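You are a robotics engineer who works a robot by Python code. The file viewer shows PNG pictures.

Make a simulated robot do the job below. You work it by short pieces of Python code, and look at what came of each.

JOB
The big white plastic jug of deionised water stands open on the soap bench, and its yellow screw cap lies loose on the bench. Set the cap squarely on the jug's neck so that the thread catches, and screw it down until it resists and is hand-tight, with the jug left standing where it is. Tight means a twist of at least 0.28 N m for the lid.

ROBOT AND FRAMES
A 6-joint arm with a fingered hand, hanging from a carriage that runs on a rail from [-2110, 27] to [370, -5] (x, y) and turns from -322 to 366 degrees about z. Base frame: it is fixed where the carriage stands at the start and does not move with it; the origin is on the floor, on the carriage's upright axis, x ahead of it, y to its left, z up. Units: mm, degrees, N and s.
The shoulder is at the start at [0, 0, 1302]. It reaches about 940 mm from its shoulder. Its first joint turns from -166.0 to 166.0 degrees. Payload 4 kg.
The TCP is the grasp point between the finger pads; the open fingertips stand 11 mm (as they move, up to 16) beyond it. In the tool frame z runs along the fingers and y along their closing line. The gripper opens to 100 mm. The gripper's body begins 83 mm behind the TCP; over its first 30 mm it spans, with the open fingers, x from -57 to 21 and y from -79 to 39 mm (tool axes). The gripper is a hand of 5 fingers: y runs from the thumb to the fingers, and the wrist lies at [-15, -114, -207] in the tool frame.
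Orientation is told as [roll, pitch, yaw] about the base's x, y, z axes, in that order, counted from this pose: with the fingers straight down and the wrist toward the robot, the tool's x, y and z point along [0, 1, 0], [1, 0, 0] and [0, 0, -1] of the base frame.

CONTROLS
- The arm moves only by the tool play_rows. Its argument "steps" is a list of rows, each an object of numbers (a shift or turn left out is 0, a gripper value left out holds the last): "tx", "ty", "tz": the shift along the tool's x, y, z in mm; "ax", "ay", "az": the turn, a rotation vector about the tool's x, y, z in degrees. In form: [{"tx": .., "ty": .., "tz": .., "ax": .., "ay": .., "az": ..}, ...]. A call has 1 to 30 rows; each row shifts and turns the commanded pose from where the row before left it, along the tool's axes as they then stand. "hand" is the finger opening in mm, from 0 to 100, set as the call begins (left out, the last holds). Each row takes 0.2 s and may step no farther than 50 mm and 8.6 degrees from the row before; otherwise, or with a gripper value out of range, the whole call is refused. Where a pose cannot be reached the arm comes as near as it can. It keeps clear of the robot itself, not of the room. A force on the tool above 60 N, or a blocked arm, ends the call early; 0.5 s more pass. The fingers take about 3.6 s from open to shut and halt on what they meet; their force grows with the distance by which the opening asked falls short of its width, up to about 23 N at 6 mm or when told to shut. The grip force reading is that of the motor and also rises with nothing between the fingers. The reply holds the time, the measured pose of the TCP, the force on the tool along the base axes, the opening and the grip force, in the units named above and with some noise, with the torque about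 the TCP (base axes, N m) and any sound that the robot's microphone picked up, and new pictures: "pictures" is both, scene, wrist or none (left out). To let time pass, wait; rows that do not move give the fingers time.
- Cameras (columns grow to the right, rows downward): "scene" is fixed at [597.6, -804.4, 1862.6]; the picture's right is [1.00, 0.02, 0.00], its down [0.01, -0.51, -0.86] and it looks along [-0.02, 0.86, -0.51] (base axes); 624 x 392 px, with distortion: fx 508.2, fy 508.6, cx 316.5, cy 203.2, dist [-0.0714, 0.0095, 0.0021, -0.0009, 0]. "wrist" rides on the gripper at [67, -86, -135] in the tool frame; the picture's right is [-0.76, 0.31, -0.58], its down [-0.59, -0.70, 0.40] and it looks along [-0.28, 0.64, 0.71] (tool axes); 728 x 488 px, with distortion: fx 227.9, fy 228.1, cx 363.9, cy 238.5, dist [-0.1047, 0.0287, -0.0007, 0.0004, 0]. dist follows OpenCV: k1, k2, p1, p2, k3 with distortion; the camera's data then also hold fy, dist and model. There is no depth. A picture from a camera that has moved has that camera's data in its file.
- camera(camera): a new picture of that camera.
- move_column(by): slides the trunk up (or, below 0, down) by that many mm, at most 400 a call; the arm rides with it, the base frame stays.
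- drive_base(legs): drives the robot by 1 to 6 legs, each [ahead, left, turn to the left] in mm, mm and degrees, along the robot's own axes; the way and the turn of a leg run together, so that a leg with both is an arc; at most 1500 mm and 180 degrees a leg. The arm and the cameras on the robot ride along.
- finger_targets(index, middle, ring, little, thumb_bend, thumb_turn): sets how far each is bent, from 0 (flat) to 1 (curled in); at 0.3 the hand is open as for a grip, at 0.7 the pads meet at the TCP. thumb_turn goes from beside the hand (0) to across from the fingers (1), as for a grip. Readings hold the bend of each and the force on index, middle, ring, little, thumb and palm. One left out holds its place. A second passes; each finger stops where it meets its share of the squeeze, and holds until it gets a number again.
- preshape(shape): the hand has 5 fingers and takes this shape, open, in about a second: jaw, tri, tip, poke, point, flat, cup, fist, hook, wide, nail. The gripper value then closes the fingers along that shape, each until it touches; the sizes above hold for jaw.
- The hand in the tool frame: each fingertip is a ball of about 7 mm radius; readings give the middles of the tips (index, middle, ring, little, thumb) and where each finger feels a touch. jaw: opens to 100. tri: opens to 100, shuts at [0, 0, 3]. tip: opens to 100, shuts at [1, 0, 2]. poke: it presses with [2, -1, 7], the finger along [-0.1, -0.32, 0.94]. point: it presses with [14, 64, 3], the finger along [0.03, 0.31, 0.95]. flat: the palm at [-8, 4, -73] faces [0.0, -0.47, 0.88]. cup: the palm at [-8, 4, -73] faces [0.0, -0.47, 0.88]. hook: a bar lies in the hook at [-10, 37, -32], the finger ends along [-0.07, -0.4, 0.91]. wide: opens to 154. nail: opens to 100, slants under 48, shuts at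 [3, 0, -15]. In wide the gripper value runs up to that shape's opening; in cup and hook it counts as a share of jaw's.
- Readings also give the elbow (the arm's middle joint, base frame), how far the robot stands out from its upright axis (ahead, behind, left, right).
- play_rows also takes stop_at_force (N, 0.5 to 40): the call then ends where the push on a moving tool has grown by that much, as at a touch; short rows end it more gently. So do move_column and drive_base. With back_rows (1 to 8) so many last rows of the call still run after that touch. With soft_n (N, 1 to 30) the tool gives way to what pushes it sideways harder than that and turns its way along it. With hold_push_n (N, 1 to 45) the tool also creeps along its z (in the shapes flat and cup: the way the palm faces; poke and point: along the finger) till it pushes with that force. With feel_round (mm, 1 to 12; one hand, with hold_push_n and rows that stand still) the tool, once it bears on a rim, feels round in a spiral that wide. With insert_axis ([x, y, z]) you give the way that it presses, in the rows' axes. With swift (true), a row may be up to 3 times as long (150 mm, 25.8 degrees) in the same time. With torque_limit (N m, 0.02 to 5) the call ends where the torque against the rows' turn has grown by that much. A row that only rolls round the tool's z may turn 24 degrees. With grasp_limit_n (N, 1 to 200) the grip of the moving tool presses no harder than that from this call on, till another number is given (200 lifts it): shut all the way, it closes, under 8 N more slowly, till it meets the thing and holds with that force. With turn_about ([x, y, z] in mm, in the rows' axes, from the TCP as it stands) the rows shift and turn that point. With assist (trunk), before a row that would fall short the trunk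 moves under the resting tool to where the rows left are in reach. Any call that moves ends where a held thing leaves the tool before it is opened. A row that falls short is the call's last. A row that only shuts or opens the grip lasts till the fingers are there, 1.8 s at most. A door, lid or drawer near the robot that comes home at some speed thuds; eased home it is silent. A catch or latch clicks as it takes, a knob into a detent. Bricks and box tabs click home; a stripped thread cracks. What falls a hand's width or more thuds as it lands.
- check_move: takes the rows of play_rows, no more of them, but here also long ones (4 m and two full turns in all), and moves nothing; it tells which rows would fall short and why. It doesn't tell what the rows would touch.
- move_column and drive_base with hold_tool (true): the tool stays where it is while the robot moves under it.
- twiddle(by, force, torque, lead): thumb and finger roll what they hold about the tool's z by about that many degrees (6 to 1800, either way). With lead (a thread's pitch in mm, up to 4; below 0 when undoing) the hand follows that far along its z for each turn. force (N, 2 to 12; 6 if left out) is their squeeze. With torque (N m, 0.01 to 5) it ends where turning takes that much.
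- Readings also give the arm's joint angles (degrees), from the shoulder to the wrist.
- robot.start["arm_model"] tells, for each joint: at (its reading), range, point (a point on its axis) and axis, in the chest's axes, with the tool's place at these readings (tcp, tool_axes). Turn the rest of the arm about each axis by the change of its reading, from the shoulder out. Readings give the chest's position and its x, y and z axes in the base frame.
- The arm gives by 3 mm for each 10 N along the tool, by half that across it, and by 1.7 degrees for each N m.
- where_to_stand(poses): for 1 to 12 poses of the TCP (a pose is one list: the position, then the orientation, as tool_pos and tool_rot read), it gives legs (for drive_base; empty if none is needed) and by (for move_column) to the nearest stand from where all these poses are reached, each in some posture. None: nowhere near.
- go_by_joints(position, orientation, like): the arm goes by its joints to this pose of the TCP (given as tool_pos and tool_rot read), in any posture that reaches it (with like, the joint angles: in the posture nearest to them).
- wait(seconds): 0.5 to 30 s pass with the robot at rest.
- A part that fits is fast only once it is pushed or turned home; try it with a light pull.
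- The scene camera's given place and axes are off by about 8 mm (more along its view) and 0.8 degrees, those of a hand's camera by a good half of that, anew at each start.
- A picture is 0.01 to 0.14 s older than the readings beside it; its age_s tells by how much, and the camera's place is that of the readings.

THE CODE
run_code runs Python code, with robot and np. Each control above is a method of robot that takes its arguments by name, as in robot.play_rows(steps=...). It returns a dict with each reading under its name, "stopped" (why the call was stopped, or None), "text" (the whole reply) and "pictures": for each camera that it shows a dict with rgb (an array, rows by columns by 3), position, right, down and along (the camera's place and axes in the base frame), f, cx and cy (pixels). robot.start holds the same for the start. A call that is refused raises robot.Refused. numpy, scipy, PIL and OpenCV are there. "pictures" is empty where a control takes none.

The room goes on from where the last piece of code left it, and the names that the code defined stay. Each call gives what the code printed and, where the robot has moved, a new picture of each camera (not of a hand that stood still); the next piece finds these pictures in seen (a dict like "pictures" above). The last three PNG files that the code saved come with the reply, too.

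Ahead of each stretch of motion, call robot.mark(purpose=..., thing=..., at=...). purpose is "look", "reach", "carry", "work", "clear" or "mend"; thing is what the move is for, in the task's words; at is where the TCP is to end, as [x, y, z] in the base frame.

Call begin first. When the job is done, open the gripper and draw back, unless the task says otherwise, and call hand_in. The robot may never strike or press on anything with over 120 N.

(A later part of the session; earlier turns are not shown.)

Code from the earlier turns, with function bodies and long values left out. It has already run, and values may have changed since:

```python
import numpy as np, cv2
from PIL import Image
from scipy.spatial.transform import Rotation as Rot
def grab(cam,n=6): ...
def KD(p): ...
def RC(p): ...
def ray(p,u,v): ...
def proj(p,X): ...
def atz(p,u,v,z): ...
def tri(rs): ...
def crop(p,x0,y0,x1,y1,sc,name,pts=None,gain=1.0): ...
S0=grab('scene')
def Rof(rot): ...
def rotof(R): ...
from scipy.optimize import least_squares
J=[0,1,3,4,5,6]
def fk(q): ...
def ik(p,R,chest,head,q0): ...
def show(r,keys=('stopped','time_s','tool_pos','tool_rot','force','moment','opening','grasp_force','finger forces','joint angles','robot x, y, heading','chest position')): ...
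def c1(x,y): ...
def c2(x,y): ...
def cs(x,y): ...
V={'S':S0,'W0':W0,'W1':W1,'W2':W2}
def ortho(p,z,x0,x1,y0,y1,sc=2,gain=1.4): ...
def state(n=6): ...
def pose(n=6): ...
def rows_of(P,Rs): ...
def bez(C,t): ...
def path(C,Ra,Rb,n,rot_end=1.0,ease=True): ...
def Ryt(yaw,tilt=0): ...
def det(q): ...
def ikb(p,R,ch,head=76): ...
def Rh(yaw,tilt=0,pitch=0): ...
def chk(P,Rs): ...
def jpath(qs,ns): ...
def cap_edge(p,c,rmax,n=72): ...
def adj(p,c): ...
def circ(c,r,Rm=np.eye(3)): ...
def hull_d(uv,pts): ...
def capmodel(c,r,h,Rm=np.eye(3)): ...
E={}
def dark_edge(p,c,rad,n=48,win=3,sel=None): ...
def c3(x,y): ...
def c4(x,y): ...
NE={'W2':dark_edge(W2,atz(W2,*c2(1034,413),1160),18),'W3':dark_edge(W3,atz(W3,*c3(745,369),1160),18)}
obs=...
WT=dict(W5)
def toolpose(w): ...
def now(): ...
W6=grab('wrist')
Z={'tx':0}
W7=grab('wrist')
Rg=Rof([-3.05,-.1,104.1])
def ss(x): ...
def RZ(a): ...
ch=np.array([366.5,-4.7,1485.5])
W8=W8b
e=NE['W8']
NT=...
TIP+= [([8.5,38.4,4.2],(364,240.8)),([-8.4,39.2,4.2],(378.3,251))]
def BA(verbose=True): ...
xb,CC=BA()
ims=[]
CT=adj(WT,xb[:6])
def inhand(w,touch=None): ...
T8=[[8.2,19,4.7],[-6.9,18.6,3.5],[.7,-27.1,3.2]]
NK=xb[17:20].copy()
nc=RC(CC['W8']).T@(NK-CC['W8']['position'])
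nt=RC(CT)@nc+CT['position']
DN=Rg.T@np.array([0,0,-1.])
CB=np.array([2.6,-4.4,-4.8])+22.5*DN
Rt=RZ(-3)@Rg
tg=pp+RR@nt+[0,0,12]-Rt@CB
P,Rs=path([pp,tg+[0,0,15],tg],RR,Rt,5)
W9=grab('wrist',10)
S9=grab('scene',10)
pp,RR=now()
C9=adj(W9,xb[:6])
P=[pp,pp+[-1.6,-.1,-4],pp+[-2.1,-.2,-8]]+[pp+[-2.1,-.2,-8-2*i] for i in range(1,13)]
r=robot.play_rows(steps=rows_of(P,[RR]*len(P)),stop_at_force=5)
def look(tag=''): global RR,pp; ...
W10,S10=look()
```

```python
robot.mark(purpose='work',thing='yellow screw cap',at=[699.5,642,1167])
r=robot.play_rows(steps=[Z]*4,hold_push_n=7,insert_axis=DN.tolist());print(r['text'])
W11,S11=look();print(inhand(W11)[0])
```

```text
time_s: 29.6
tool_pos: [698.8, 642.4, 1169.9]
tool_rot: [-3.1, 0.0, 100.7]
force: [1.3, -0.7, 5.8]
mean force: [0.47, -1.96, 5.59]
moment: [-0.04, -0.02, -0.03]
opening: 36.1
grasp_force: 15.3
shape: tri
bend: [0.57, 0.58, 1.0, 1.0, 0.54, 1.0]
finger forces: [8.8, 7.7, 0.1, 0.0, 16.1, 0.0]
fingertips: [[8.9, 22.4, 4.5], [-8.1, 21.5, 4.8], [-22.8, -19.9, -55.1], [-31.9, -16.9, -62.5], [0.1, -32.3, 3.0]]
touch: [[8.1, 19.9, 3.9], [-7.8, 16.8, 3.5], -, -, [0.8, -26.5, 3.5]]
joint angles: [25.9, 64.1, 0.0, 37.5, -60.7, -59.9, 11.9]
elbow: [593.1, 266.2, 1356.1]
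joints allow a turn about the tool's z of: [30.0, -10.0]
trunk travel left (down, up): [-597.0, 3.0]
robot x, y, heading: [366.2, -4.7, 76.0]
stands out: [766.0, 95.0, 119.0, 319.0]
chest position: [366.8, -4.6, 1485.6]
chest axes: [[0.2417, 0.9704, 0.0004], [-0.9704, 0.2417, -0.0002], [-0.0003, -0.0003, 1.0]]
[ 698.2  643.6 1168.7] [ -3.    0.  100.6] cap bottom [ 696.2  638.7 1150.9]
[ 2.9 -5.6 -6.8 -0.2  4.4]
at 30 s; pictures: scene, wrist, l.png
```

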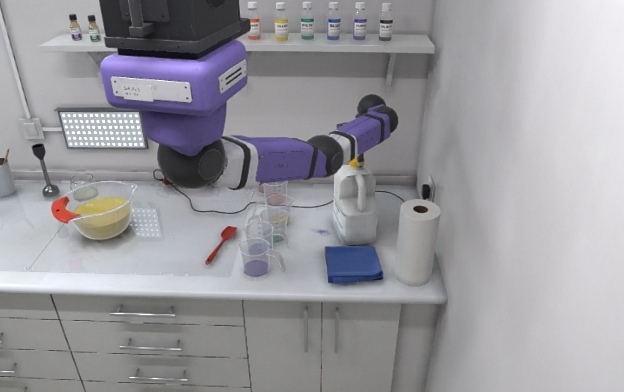

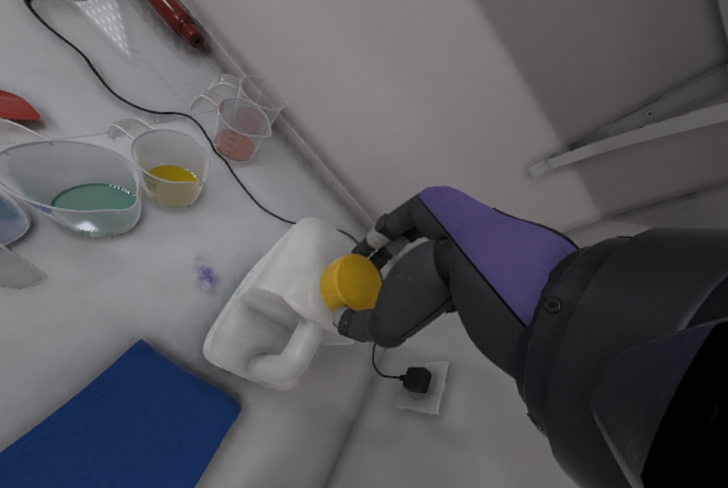

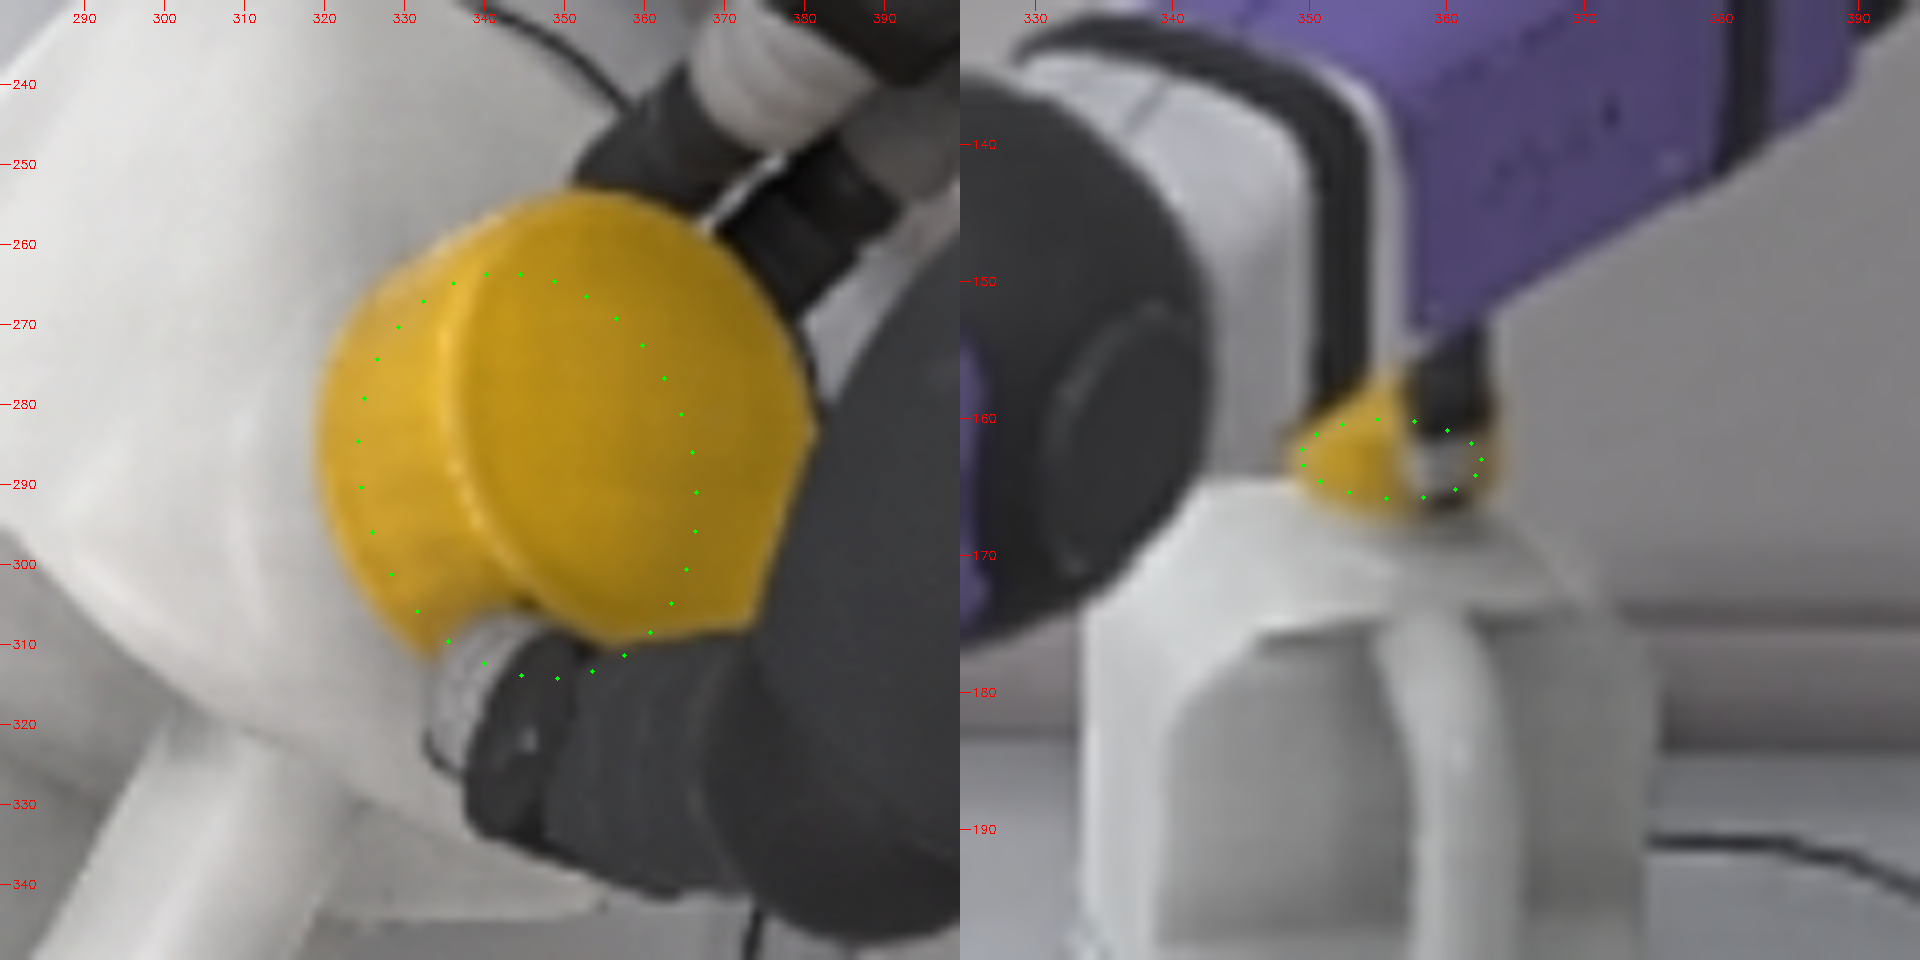

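```python
p0=np.array([699,642.4,1169.]);Ra=Rof([-3.05,0,100.65]);cc=p0+Ra@CB
q=np.array(r['joint angles'])[J]
for a in range(0,96,5):
    Rb=RZ(-a)@Ra;q,e,pts=ik(cc-Rb@CB,Rb,ch,76,q);print(a,q,round(e,1),det(q))
def turnrows(steps,ax): return [dict(ax=float(ax[0]*a),ay=float(ax[1]*a),az=float(ax[2]*a)) for a in steps]
for st in([3]*28,[6]*14):
    an=np.r_[0,np.cumsum(st)];Rs=[RZ(-a)@Ra for a in an];P=[cc-b@CB for b in Rs];print(chk(P,Rs))
```

```text
0 [ 25.8  64.   37.4 -60.2 -59.8  11.4] 0.0 -0.852
5 [ 25.1  61.1  43.6 -58.6 -62.5  16. ] 0.0 -0.875
10 [ 24.3  58.6  48.8 -56.  -65.4  19.3] 0.0 -0.85
15 [ 23.4  56.4  53.4 -52.2 -68.3  21.2] 0.0 -0.786
20 [ 22.2  54.2  57.6 -46.7 -71.3  21.5] 0.0 -0.687
25 [ 20.6  52.   61.5 -38.5 -74.3  19.3] 0.0 -0.553
30 [ 18.3  49.8  65.3 -24.9 -77.2  12.2] 0.0 -0.388
35 [ 14.4  48.3  67.7   0.  -78.9  -5.1] 0.0 -0.267
40 [ 10.3  49.5  66.   26.2 -77.5 -23.4] 0.0 -0.382
45 [  7.8  51.4  62.9  41.  -74.8 -31.7] 0.0 -0.551
50 [  6.1  53.3  59.6  50.2 -71.9 -34.9] 0.0 -0.689
55 [  4.8  55.2  56.2  56.6 -69.1 -35.4] 0.0 -0.796
60 [  3.6  57.1  52.5  61.2 -66.3 -34.3] 0.0 -0.872
65 [  2.7  59.1  48.4  64.7 -63.6 -31.9] 0.0 -0.919
70 [  1.8  61.3  43.7  67.2 -61.1 -28.4] 0.0 -0.933
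75 [  1.1  63.8  38.2  68.8 -58.8 -23.8] 0.0 -0.908
80 [  0.5  66.8  31.4  69.3 -56.5 -17.9] 0.0 -0.829
85 [  0.1  70.7  22.5  68.3 -54.2 -10. ] 0.0 -0.665
90 [ -0.1  77.8   6.1  62.5 -50.4   3.9] 0.0 -0.208
95 [ -0.4  79.6   2.   63.  -49.6   9.1] 8.8 -0.089
every row is in reach
every row is in reach
at 30 s; pictures: scene, wrist
```

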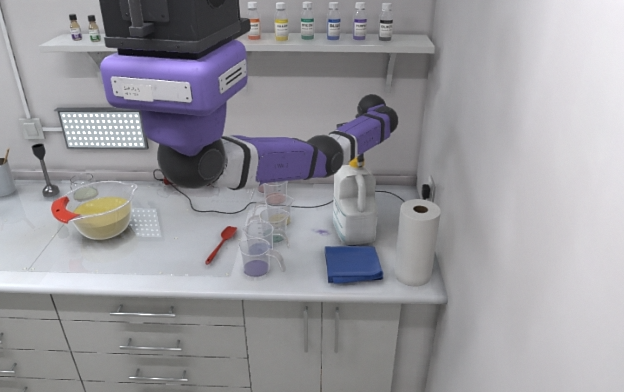

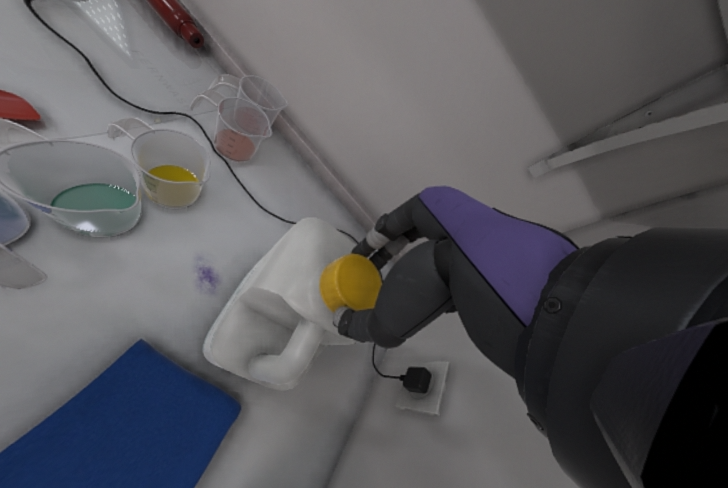

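```python
ST=[3,5,6,5.5,4.5,3.2,2.5,2,1.7,1.6,1.6,1.8,2.2,2.8,3.8,5,6,6,6,5.5,4,2.5];print(sum(ST))
CBm=np.array([2.9,-4.4,17.7])
robot.mark(purpose='work',thing='yellow screw cap',at=[702,636,1168])
r=robot.play_rows(steps=turnrows(ST,DN),turn_about=CBm.tolist(),hold_push_n=6,insert_axis=DN.tolist(),torque_limit=0.3);print(r['text'])
W12,S12=look();print(inhand(W12)[0])
```

```text
82.19999999999999
time_s: 34.5
tool_pos: [702.7, 637.4, 1168.9]
tool_rot: [-2.9, 0.1, 18.7]
force: [-1.4, -1.7, 4.9]
moment: [-0.03, 0.03, 0.07]
opening: 36.0
grasp_force: 14.9
shape: tri
bend: [0.57, 0.59, 1.0, 1.0, 0.55, 1.0]
finger forces: [8.8, 7.0, 0.0, 0.1, 17.6, 0.0]
fingertips: [[8.9, 22.4, 4.5], [-9.4, 21.7, 2.5], [-22.8, -19.9, -55.1], [-31.9, -16.9, -62.5], [0.1, -32.3, 3.0]]
touch: [[8.3, 19.1, 4.1], [-7.6, 16.9, 2.8], -, -, [0.5, -27.8, 3.4]]
joint angles: [0.5, 68.2, 0.0, 28.4, 69.0, -55.8, -15.1]
elbow: [456.7, 342.4, 1379.3]
joints allow a turn about the tool's z of: [0.0, -40.0]
trunk travel left (down, up): [-597.0, 3.0]
robot x, y, heading: [366.2, -4.7, 76.0]
stands out: [747.0, 94.0, 119.0, 228.0]
chest position: [366.7, -4.6, 1485.6]
chest axes: [[0.2416, 0.9704, 0.0003], [-0.9704, 0.2416, 0.0], [-0.0001, -0.0003, 1.0]]
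[ 702.9  636.8 1168.8] [-2.9 -0.1 18.7] cap bottom [ 697.8  638.1 1150.9]
[ 2.4 -5.1 -5.8 -0.7  4. ]
at 34 s; pictures: scene, wrist, l.png
```

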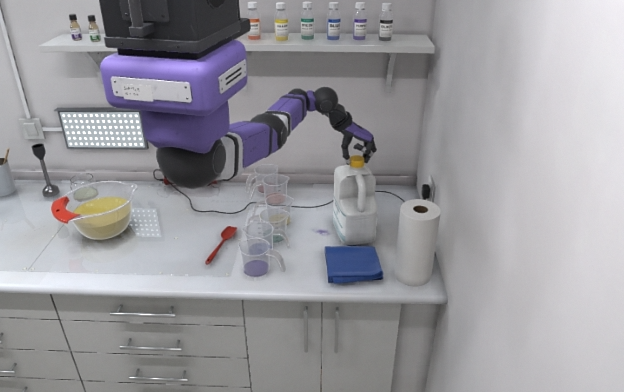

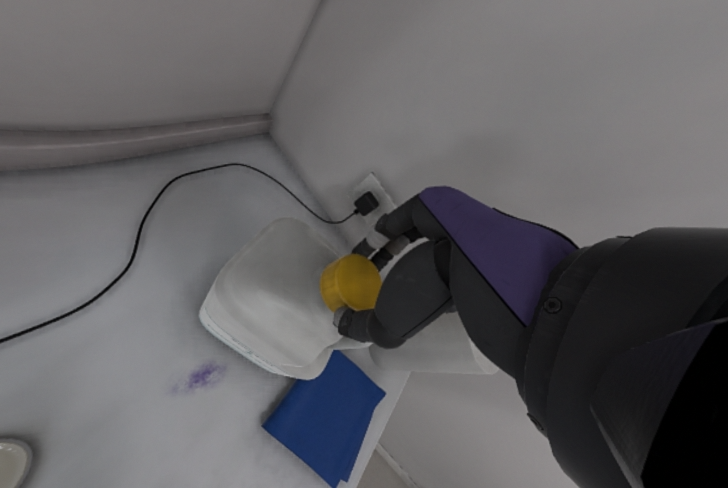

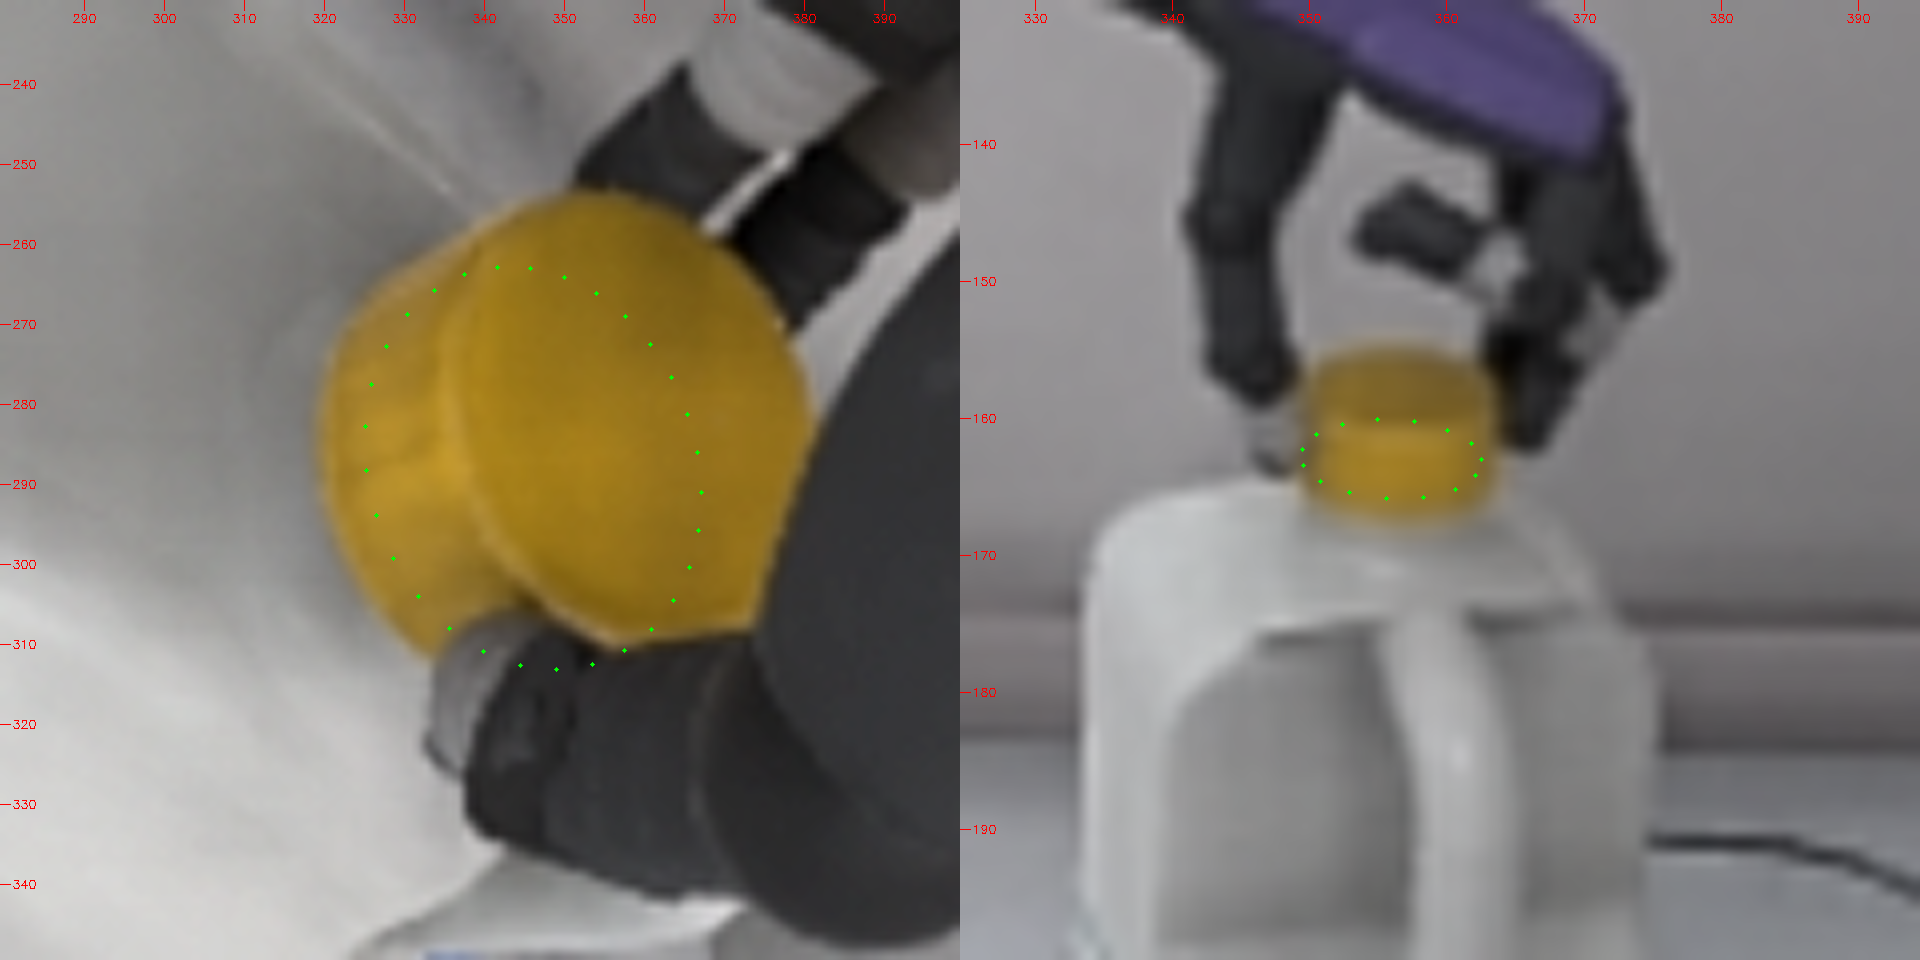

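```python
BK=[6,8.5,8.5,8.5,7.5,5.2,3.6,3.2,3.7,5.5,8,8.5,5.5];print(sum(BK))
def back(steps=BK,lift=1.2):
    rw=turnrows([-a for a in steps],DN)
    for k,v in zip(('tx','ty','tz'),-lift*DN):rw[0][k]=float(v)
    r=robot.play_rows(steps=[Z]+rw,hand=63,turn_about=CBm.tolist());show(r);return r
robot.mark(purpose='work',thing='yellow screw cap',at=[699,642,1169])
r=back();print(r['fingertips'])
W13,S13=look();print(inhand(W13)[0])
r=robot.play_rows(steps=[Z],hand=0,grasp_limit_n=20);print(r['text'])
W14=grab('wrist');print(inhand(W14)[0])
```

```text
82.2
{'stopped': None, 'time_s': 38.7, 'tool_pos': [696.2, 641.6, 1167.4], 'tool_rot': [-3.0, -0.1, 101.0], 'force': [-0.5, -0.4, 0.1], 'moment': [-0.03, 0.01, 0.0], 'opening': 62.6, 'grasp_force': 0.0, 'finger forces': [0.0, 0.1, 0.0, 0.1, 0.0, 0.0], 'joint angles': [25.9, 63.8, 0.0, 37.8, -60.8, -59.8, 11.8], 'robot x, y, heading': [366.2, -4.7, 76.0], 'chest position': [366.6, -4.8, 1485.5]}
[[8.9, 38.1, 3.6], [-8.7, 38.0, 4.0], [-24.1, -15.5, -40.4], [-33.4, -16.5, -48.9], [0.0, -40.1, 2.7]]
[ 697.5  643.  1166.1] [ -3.    0.1 100.9] cap bottom [ 695.5  638.1 1148.2]
[ 0.3 -3.7 -6.2 -3.4  3.2]
time_s: 40.9
tool_pos: [696.3, 642.0, 1167.5]
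tool_rot: [-3.1, -0.1, 100.8]
force: [-0.3, 1.1, 0.2]
mean force: [-0.1, 0.61, 0.11]
moment: [-0.01, 0.0, 0.0]
opening: 38.6
grasp_force: 13.9
shape: tri
bend: [0.57, 0.58, 0.98, 1.0, 0.54, 1.0]
finger forces: [6.8, 7.5, 0.1, 0.0, 12.8, 0.0]
fingertips: [[9.3, 23.0, 4.3], [-9.0, 23.2, 2.5], [-22.7, -18.3, -48.0], [-31.5, -18.4, -57.9], [0.4, -31.3, 2.9]]
touch: [[7.6, 18.9, 5.1], [-6.9, 18.0, 2.7], -, -, [-0.9, -27.2, 3.2]]
joint angles: [25.8, 63.7, 0.0, 37.8, -60.7, -59.8, 11.8]
elbow: [588.6, 263.7, 1354.5]
joints allow a turn about the tool's z of: [30.0, -10.0]
trunk travel left (down, up): [-597.0, 3.0]
robot x, y, heading: [366.2, -4.7, 76.0]
stands out: [766.0, 95.0, 119.0, 318.0]
chest position: [366.6, -4.7, 1485.5]
chest axes: [[0.2417, 0.9704, 0.0001], [-0.9704, 0.2417, 0.0], [0.0, -0.0001, 1.0]]
[ 1.  -4.8 -8.6 -0.   4.1]
at 41 s; pictures: scene, wrist, l.png
```

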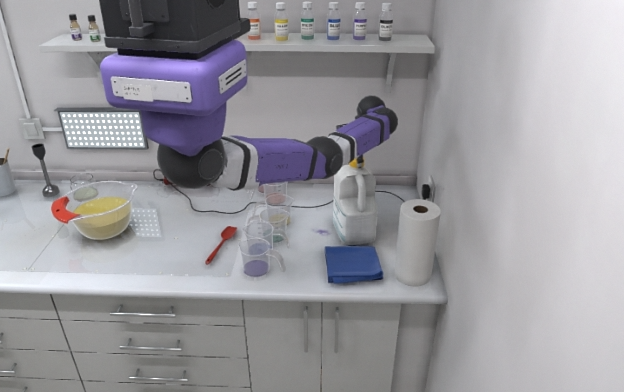

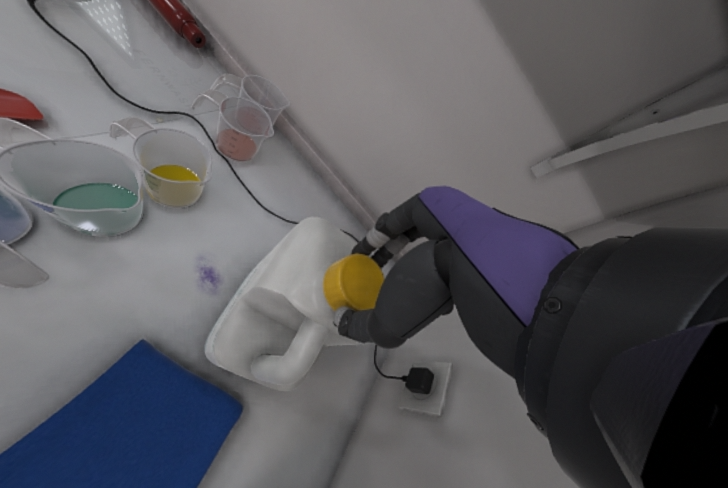

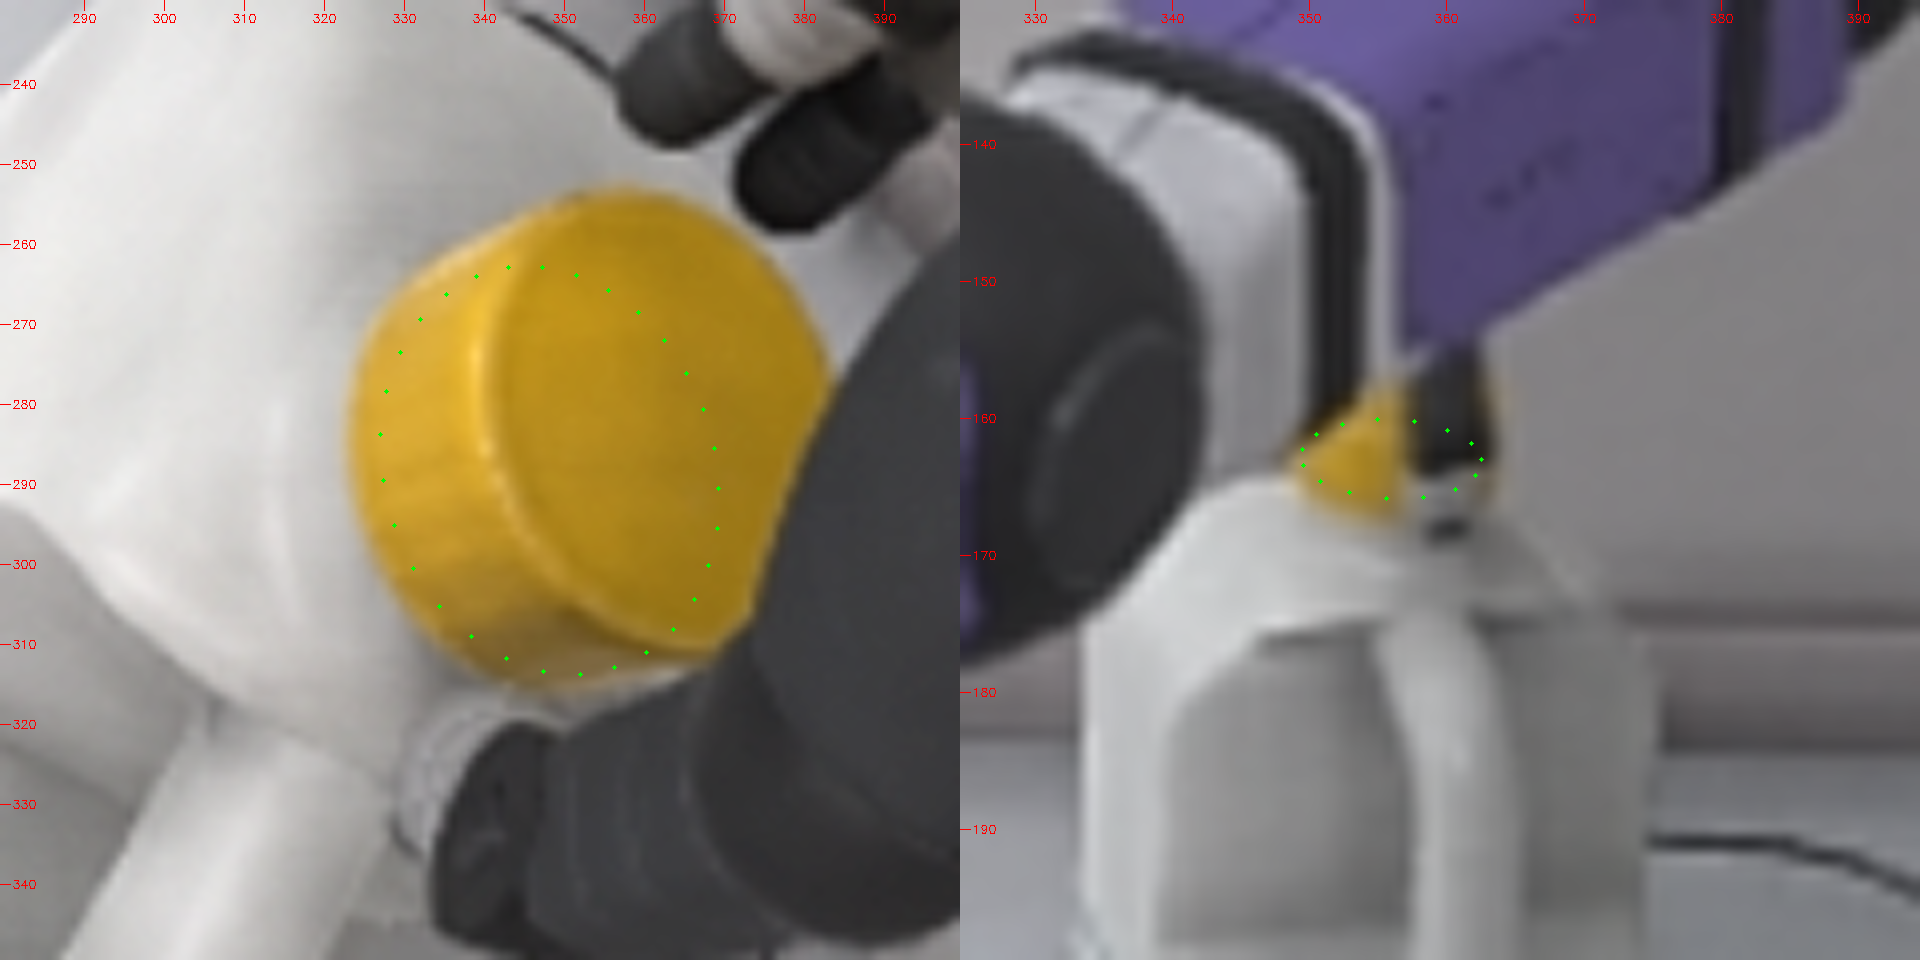

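```python
AXC=np.array([697.4,637.6])
def pivot(r):
    p=np.array(r['tool_pos']);Rm=Rof(r['tool_rot']);return Rm.T@(np.r_[AXC,p[2]-16]-p)
def jugshift():
    s_=grab('scene',6)
    a=cv2.cvtColor(S0['rgb'],cv2.COLOR_RGB2GRAY).astype(np.float32);b=cv2.cvtColor(s_['rgb'],cv2.COLOR_RGB2GRAY).astype(np.float32)
    f=lambda m:cv2.resize(m-cv2.GaussianBlur(m,(0,0),3),None,fx=8,fy=8,interpolation=cv2.INTER_CUBIC)
    a,b=f(a),f(b);out=[]
    for x0,y0,x1,y1 in((352,185,368,215),(329,205,346,242)):
        m=cv2.matchTemplate(b[(y0-8)*8:(y1+8)*8,(x0-8)*8:(x1+8)*8],a[y0*8:y1*8,x0*8:x1*8],cv2.TM_CCOEFF_NORMED)
        _,v,_,l=cv2.minMaxLoc(m);out.append((l[0]/8-8,l[1]/8-8,round(v,2)))
    return out
CBm=pivot(r);print(CBm)
robot.mark(purpose='work',thing='yellow screw cap',at=[702,638,1167])
r=robot.play_rows(steps=turnrows(ST,DN),turn_about=CBm.tolist(),hold_push_n=6,insert_axis=DN.tolist(),torque_limit=0.2);print(r['text'])
W15,S15=look();print(inhand(W15)[0],jugshift())
```

```text
[ 0.6 -4.6 16. ]
time_s: 45.8
tool_pos: [702.5, 638.8, 1166.6]
tool_rot: [-2.8, -0.2, 18.8]
force: [-2.0, -1.7, 5.8]
moment: [-0.01, 0.09, 0.03]
opening: 33.9
grasp_force: 20.0
shape: tri
bend: [0.58, 0.59, 1.0, 1.0, 0.55, 1.0]
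finger forces: [10.9, 11.1, 0.1, 0.1, 22.3, 0.1]
fingertips: [[9.4, 21.7, 4.2], [-7.7, 22.4, 3.6], [-22.9, -19.0, -55.3], [-33.3, -17.3, -62.6], [0.2, -33.4, 2.6]]
touch: [[7.3, 18.1, 3.7], [-7.2, 17.7, 2.6], -, -, [0.2, -27.5, 3.5]]
joint angles: [0.4, 68.2, 0.0, 27.8, 67.9, -55.3, -13.7]
elbow: [454.4, 342.4, 1382.2]
joints allow a turn about the tool's z of: [0.0, -40.0]
trunk travel left (down, up): [-597.0, 3.0]
robot x, y, heading: [366.2, -4.7, 76.0]
stands out: [748.0, 94.0, 119.0, 227.0]
chest position: [366.6, -4.7, 1485.5]
chest axes: [[0.2417, 0.9704, 0.0002], [-0.9704, 0.2417, 0.0001], [0.0001, -0.0002, 1.0]]
[ 702.2  639.2 1165.2] [-2.7 -0.4 18.8] cap bottom [ 697.1  640.6 1147.4]
[ 0.6 -5.7 -8.4  0.2  4.3] [(0.0, 0.125, 0.98), (0.0, 0.0, 0.98)]
at 46 s; pictures: scene, wrist, l.png
```

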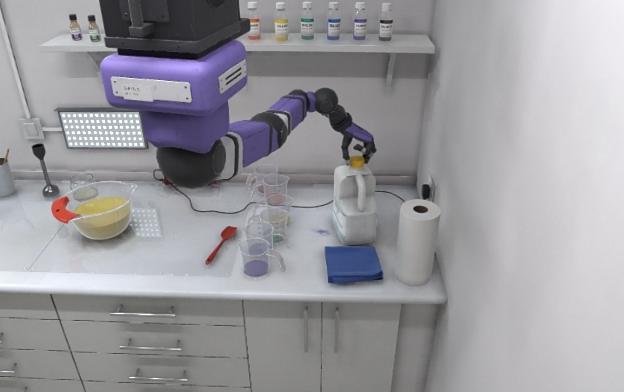

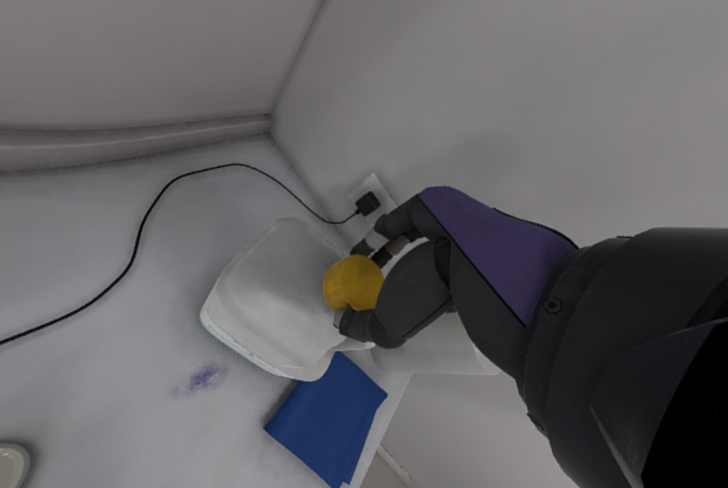

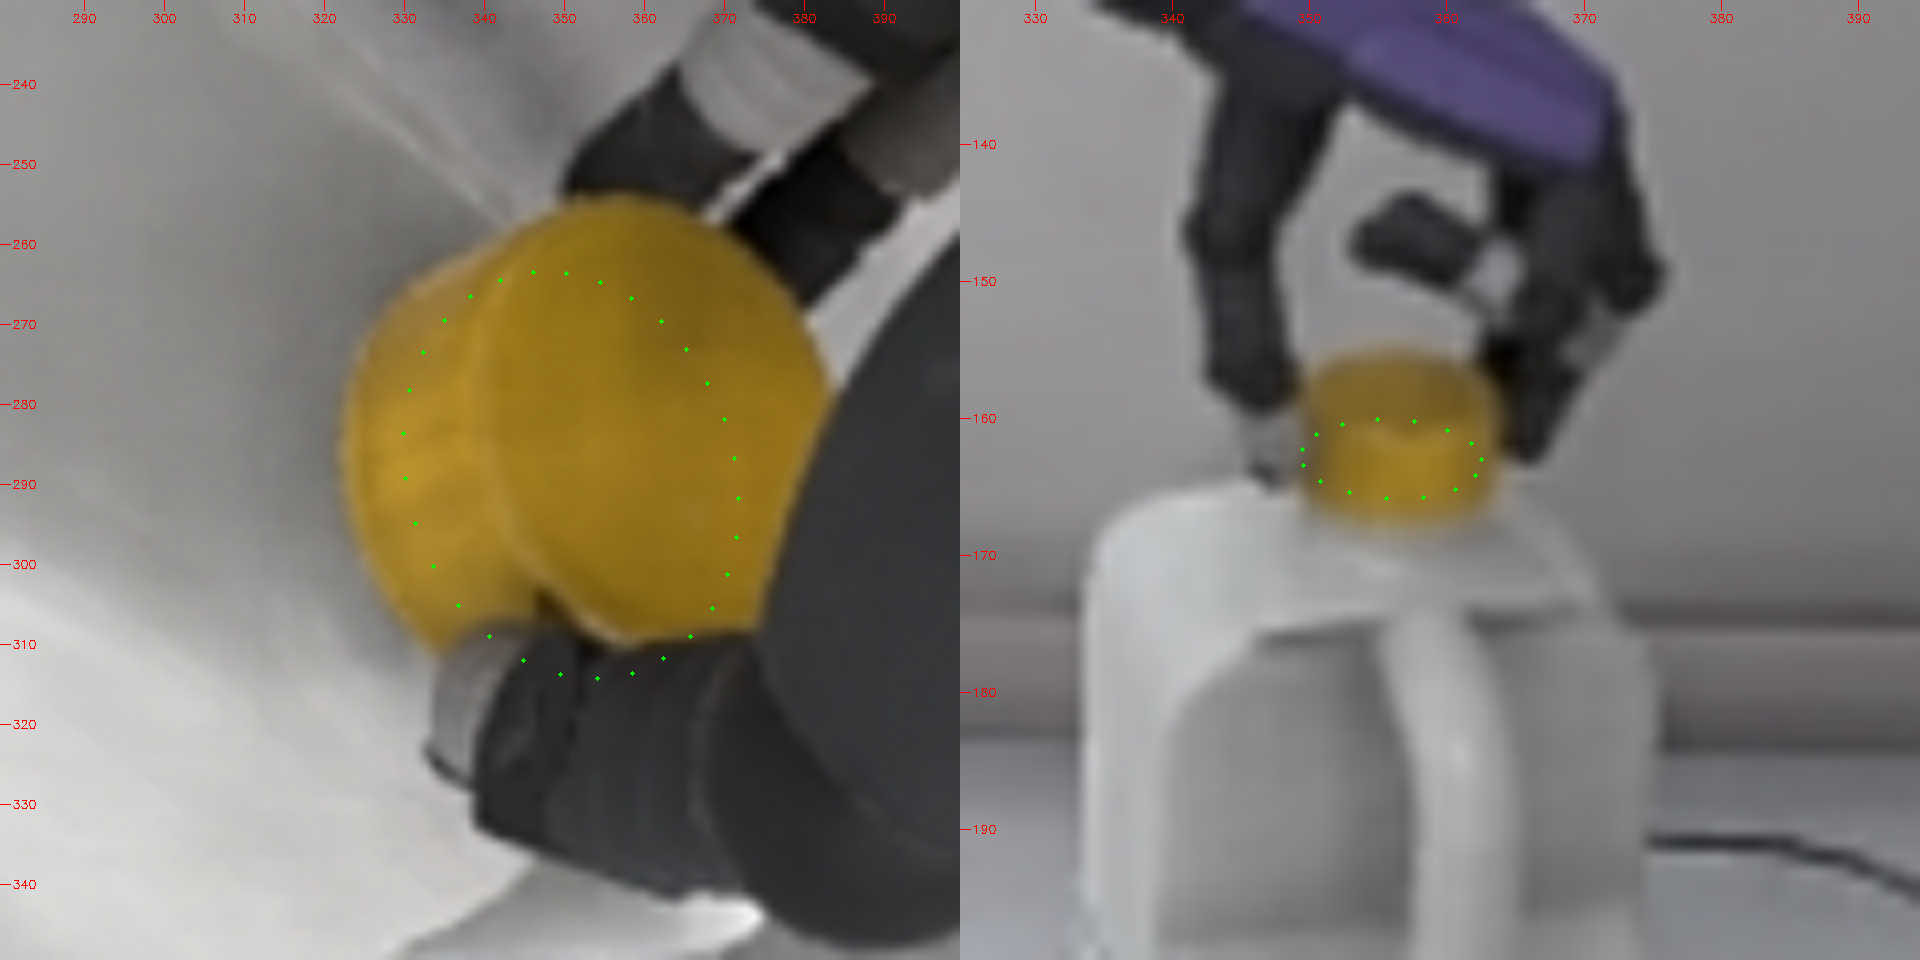

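```python
total=164.4
def stroke():
    global r,CBm,total
    robot.mark(purpose='work',thing='yellow screw cap',at=[697,642,1166])
    r=back(lift=2.6)
    if r['stopped']:return False
    r=robot.play_rows(steps=[Z],hand=0);show(r)
    if r['stopped'] or np.linalg.norm(r['force'])>6 or r['grasp_force']<6:return False
    CBm=pivot(r);y0=r['tool_rot'][2];print(CBm)
    robot.mark(purpose='work',thing='yellow screw cap',at=[702,638,1165])
    r=robot.play_rows(steps=turnrows(ST,DN),turn_about=CBm.tolist(),hold_push_n=6,insert_axis=DN.tolist(),torque_limit=0.2);show(r)
    total+=y0-r['tool_rot'][2];js=jugshift();print('total',total,js,[l for l in r['text'].split('\n') if 'sound' in l or 'heard' in l])
    return r['stopped'] is None and abs(js[0][0])<.6
for i in range(2):
    if not stroke():break
W16,S16=look();print(inhand(W16)[0])
```

```text
{'stopped': None, 'time_s': 49.9, 'tool_pos': [696.9, 642.7, 1164.0], 'tool_rot': [-3.1, 0.0, 101.1], 'force': [0.4, -0.7, -0.5], 'moment': [0.03, 0.01, 0.02], 'opening': 64.4, 'grasp_force': 0.0, 'finger forces': [0.1, 0.1, 0.0, 0.0, 0.0, 0.0], 'joint angles': [25.7, 63.5, 0.0, 37.8, -60.4, -59.8, 11.4], 'robot x, y, heading': [366.2, -4.7, 76.0], 'chest position': [366.6, -4.8, 1485.5]}
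{'stopped': None, 'time_s': 52.2, 'tool_pos': [695.7, 641.7, 1164.1], 'tool_rot': [-3.0, 0.0, 100.9], 'force': [-0.2, 1.4, 0.8], 'moment': [-0.01, -0.02, -0.03], 'opening': 34.6, 'grasp_force': 13.6, 'finger forces': [8.5, 7.8, 0.1, 0.1, 15.4, 0.1], 'joint angles': [25.7, 63.6, 0.0, 37.8, -60.3, -59.8, 11.5], 'robot x, y, heading': [366.2, -4.7, 76.0], 'chest position': [366.6, -4.7, 1485.6]}
[-0.1 -4.3 16. ]
{'stopped': None, 'time_s': 57.0, 'tool_pos': [702.3, 642.5, 1162.5], 'tool_rot': [-2.9, -0.1, 18.9], 'force': [-1.1, -2.0, 6.3], 'moment': [-0.05, 0.1, 0.07], 'opening': 31.8, 'grasp_force': 19.6, 'finger forces': [10.5, 11.2, 0.0, 0.0, 24.5, 0.0], 'joint angles': [0.4, 68.7, 0.0, 26.3, 66.6, -55.1, -12.3], 'robot x, y, heading': [366.2, -4.7, 76.0], 'chest position': [366.6, -4.6, 1485.6]}
total 246.4 [(0.0, 0.125, 0.98), (0.0, 0.0, 0.98)] []
{'stopped': None, 'time_s': 61.2, 'tool_pos': [697.7, 641.3, 1163.9], 'tool_rot': [-3.3, 0.1, 101.0], 'force': [-0.5, 0.1, -0.5], 'moment': [0.02, 0.04, 0.02], 'opening': 63.5, 'grasp_force': 0.1, 'finger forces': [0.0, 0.0, 0.0, 0.0, 0.0, 0.1], 'joint angles': [25.8, 63.2, 0.0, 38.2, -60.4, -59.9, 11.3], 'robot x, y, heading': [366.2, -4.7, 76.0], 'chest position': [366.6, -4.8, 1485.5]}
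{'stopped': None, 'time_s': 63.1, 'tool_pos': [697.6, 641.1, 1163.9], 'tool_rot': [-3.3, 0.1, 100.9], 'force': [0.0, -1.2, 1.4], 'moment': [-0.03, -0.01, 0.0], 'opening': 37.5, 'grasp_force': 19.9, 'finger forces': [8.1, 8.1, 0.0, 0.0, 18.4, 0.1], 'joint angles': [25.8, 63.1, 0.0, 38.4, -60.6, -59.9, 11.6], 'robot x, y, heading': [366.2, -4.7, 76.0], 'chest position': [366.6, -4.8, 1485.6]}
[ 1.8 -3.4 15.9]
{'stopped': 'stopped in row 4: the torque grew by the amount asked; the commanded pose is now the measured one', 'time_s': 64.6, 'tool_pos': [697.3, 641.5, 1163.7], 'tool_rot': [-3.1, 0.0, 86.8], 'force': [-0.4, -1.4, 0.8], 'moment': [-0.05, 0.0, 0.18], 'opening': 36.3, 'grasp_force': 19.7, 'finger forces': [9.8, 8.1, 0.1, 0.1, 19.1, 0.0], 'joint angles': [23.5, 56.0, 0.0, 53.4, -53.1, -67.7, 20.9], 'robot x, y, heading': [366.3, -4.7, 76.0], 'chest position': [366.7, -4.8, 1485.4]}
total 260.5 [(-0.125, 0.125, 0.94), (0.0, 0.0, 0.98)] []
[ 697.8  640.9 1162. ] [-3.1 -0.1 86.6] cap bottom [ 694.7  636.7 1144.1]
[-0.7 -3.  -9.2 -0.9  3.3]
at 65 s; pictures: scene, wrist, l.png
```

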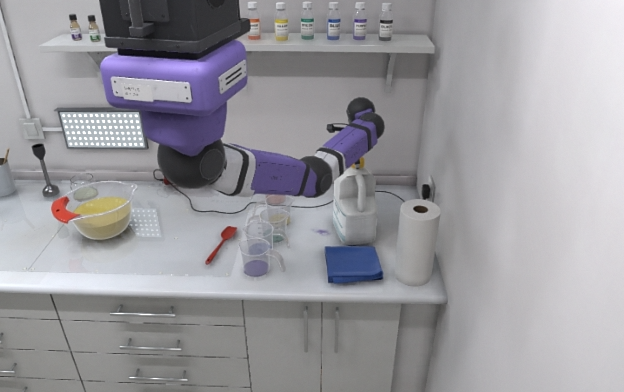

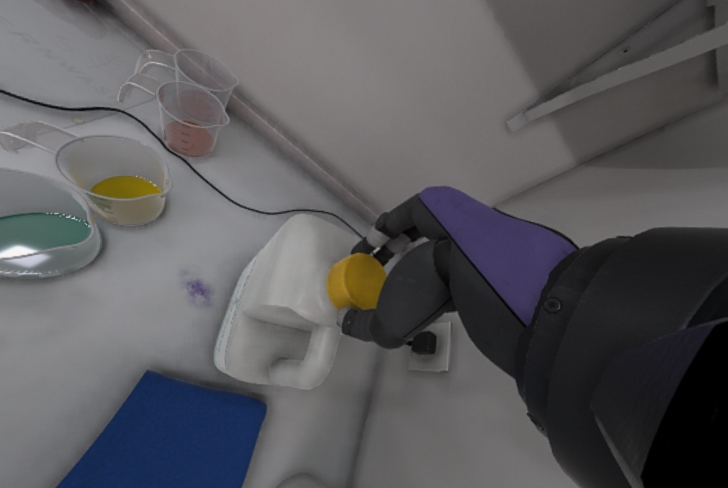

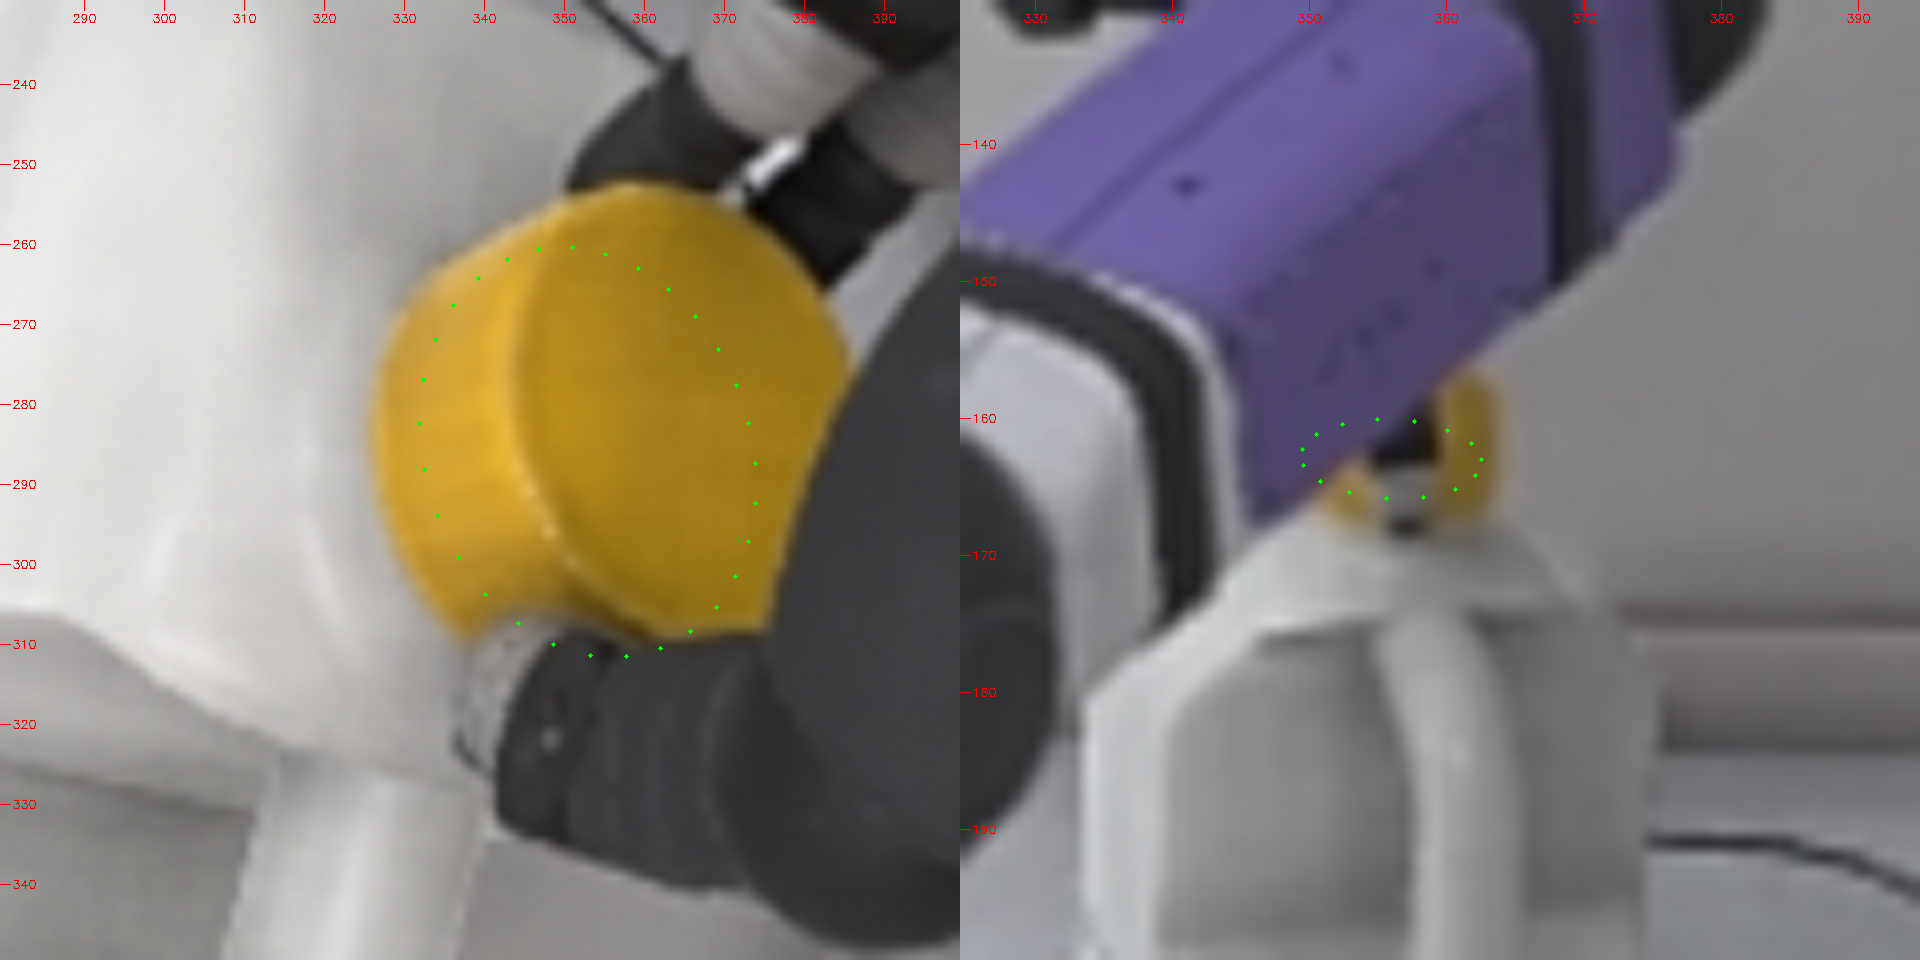

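```python
CBm=pivot(r);print(CBm)
robot.mark(purpose='work',thing='yellow screw cap',at=[698,641,1163])
r=robot.play_rows(steps=turnrows([1.4]*10,DN),turn_about=CBm.tolist(),hold_push_n=8,insert_axis=DN.tolist(),torque_limit=0.27,grasp_limit_n=200);print(r['text'])
W17,S17=look();print(inhand(W17)[0],jugshift())
Image.fromarray(np.hstack([ortho(adj(w,xb[:6]),1045,600,800,500,750,sc=3,gain=1.6) for w in(W14,W16,W17)])).save('o.png')
```

```text
[ 0.5 -3.9 16. ]
time_s: 68.4
tool_pos: [698.9, 639.9, 1163.2]
tool_rot: [-3.1, 0.1, 77.2]
force: [0.8, -2.6, 2.6]
moment: [-0.08, 0.05, 0.45]
opening: 35.7
grasp_force: 23.4
shape: tri
bend: [0.58, 0.57, 1.0, 1.0, 0.58, 1.0]
finger forces: [12.9, 9.6, 0.0, 0.0, 23.3, 0.0]
fingertips: [[9.2, 23.4, 3.5], [-9.5, 23.6, 3.2], [-23.3, -19.9, -54.8], [-32.1, -17.5, -63.1], [-0.1, -31.5, 3.5]]
touch: [[6.7, 20.7, 4.0], [-7.7, 19.8, 2.8], -, -, [0.1, -25.5, 2.0]]
joint angles: [20.8, 51.9, 0.0, 61.0, -39.9, -73.5, 19.1]
elbow: [544.0, 256.6, 1282.2]
joints allow a turn about the tool's z of: [0.0, -30.0]
trunk travel left (down, up): [-597.0, 3.0]
robot x, y, heading: [366.3, -4.7, 76.0]
stands out: [765.0, 97.0, 119.0, 253.0]
chest position: [366.8, -4.8, 1485.4]
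chest axes: [[0.2417, 0.9703, -0.0001], [-0.9703, 0.2417, -0.0002], [-0.0002, 0.0001, 1.0]]
stopped in row 9: the torque grew by the amount asked; the commanded pose is now the measured one
[ 698.   641.2 1163.1] [-3.2  0.  77.1] cap bottom [ 694.3  637.5 1145.2]
[  0.   -3.7 -10.2  -0.4   4.4] [(-0.125, 0.125, 0.95), (0.0, 0.0, 0.98)]
at 68 s; pictures: scene, wrist, l.png, o.png
```

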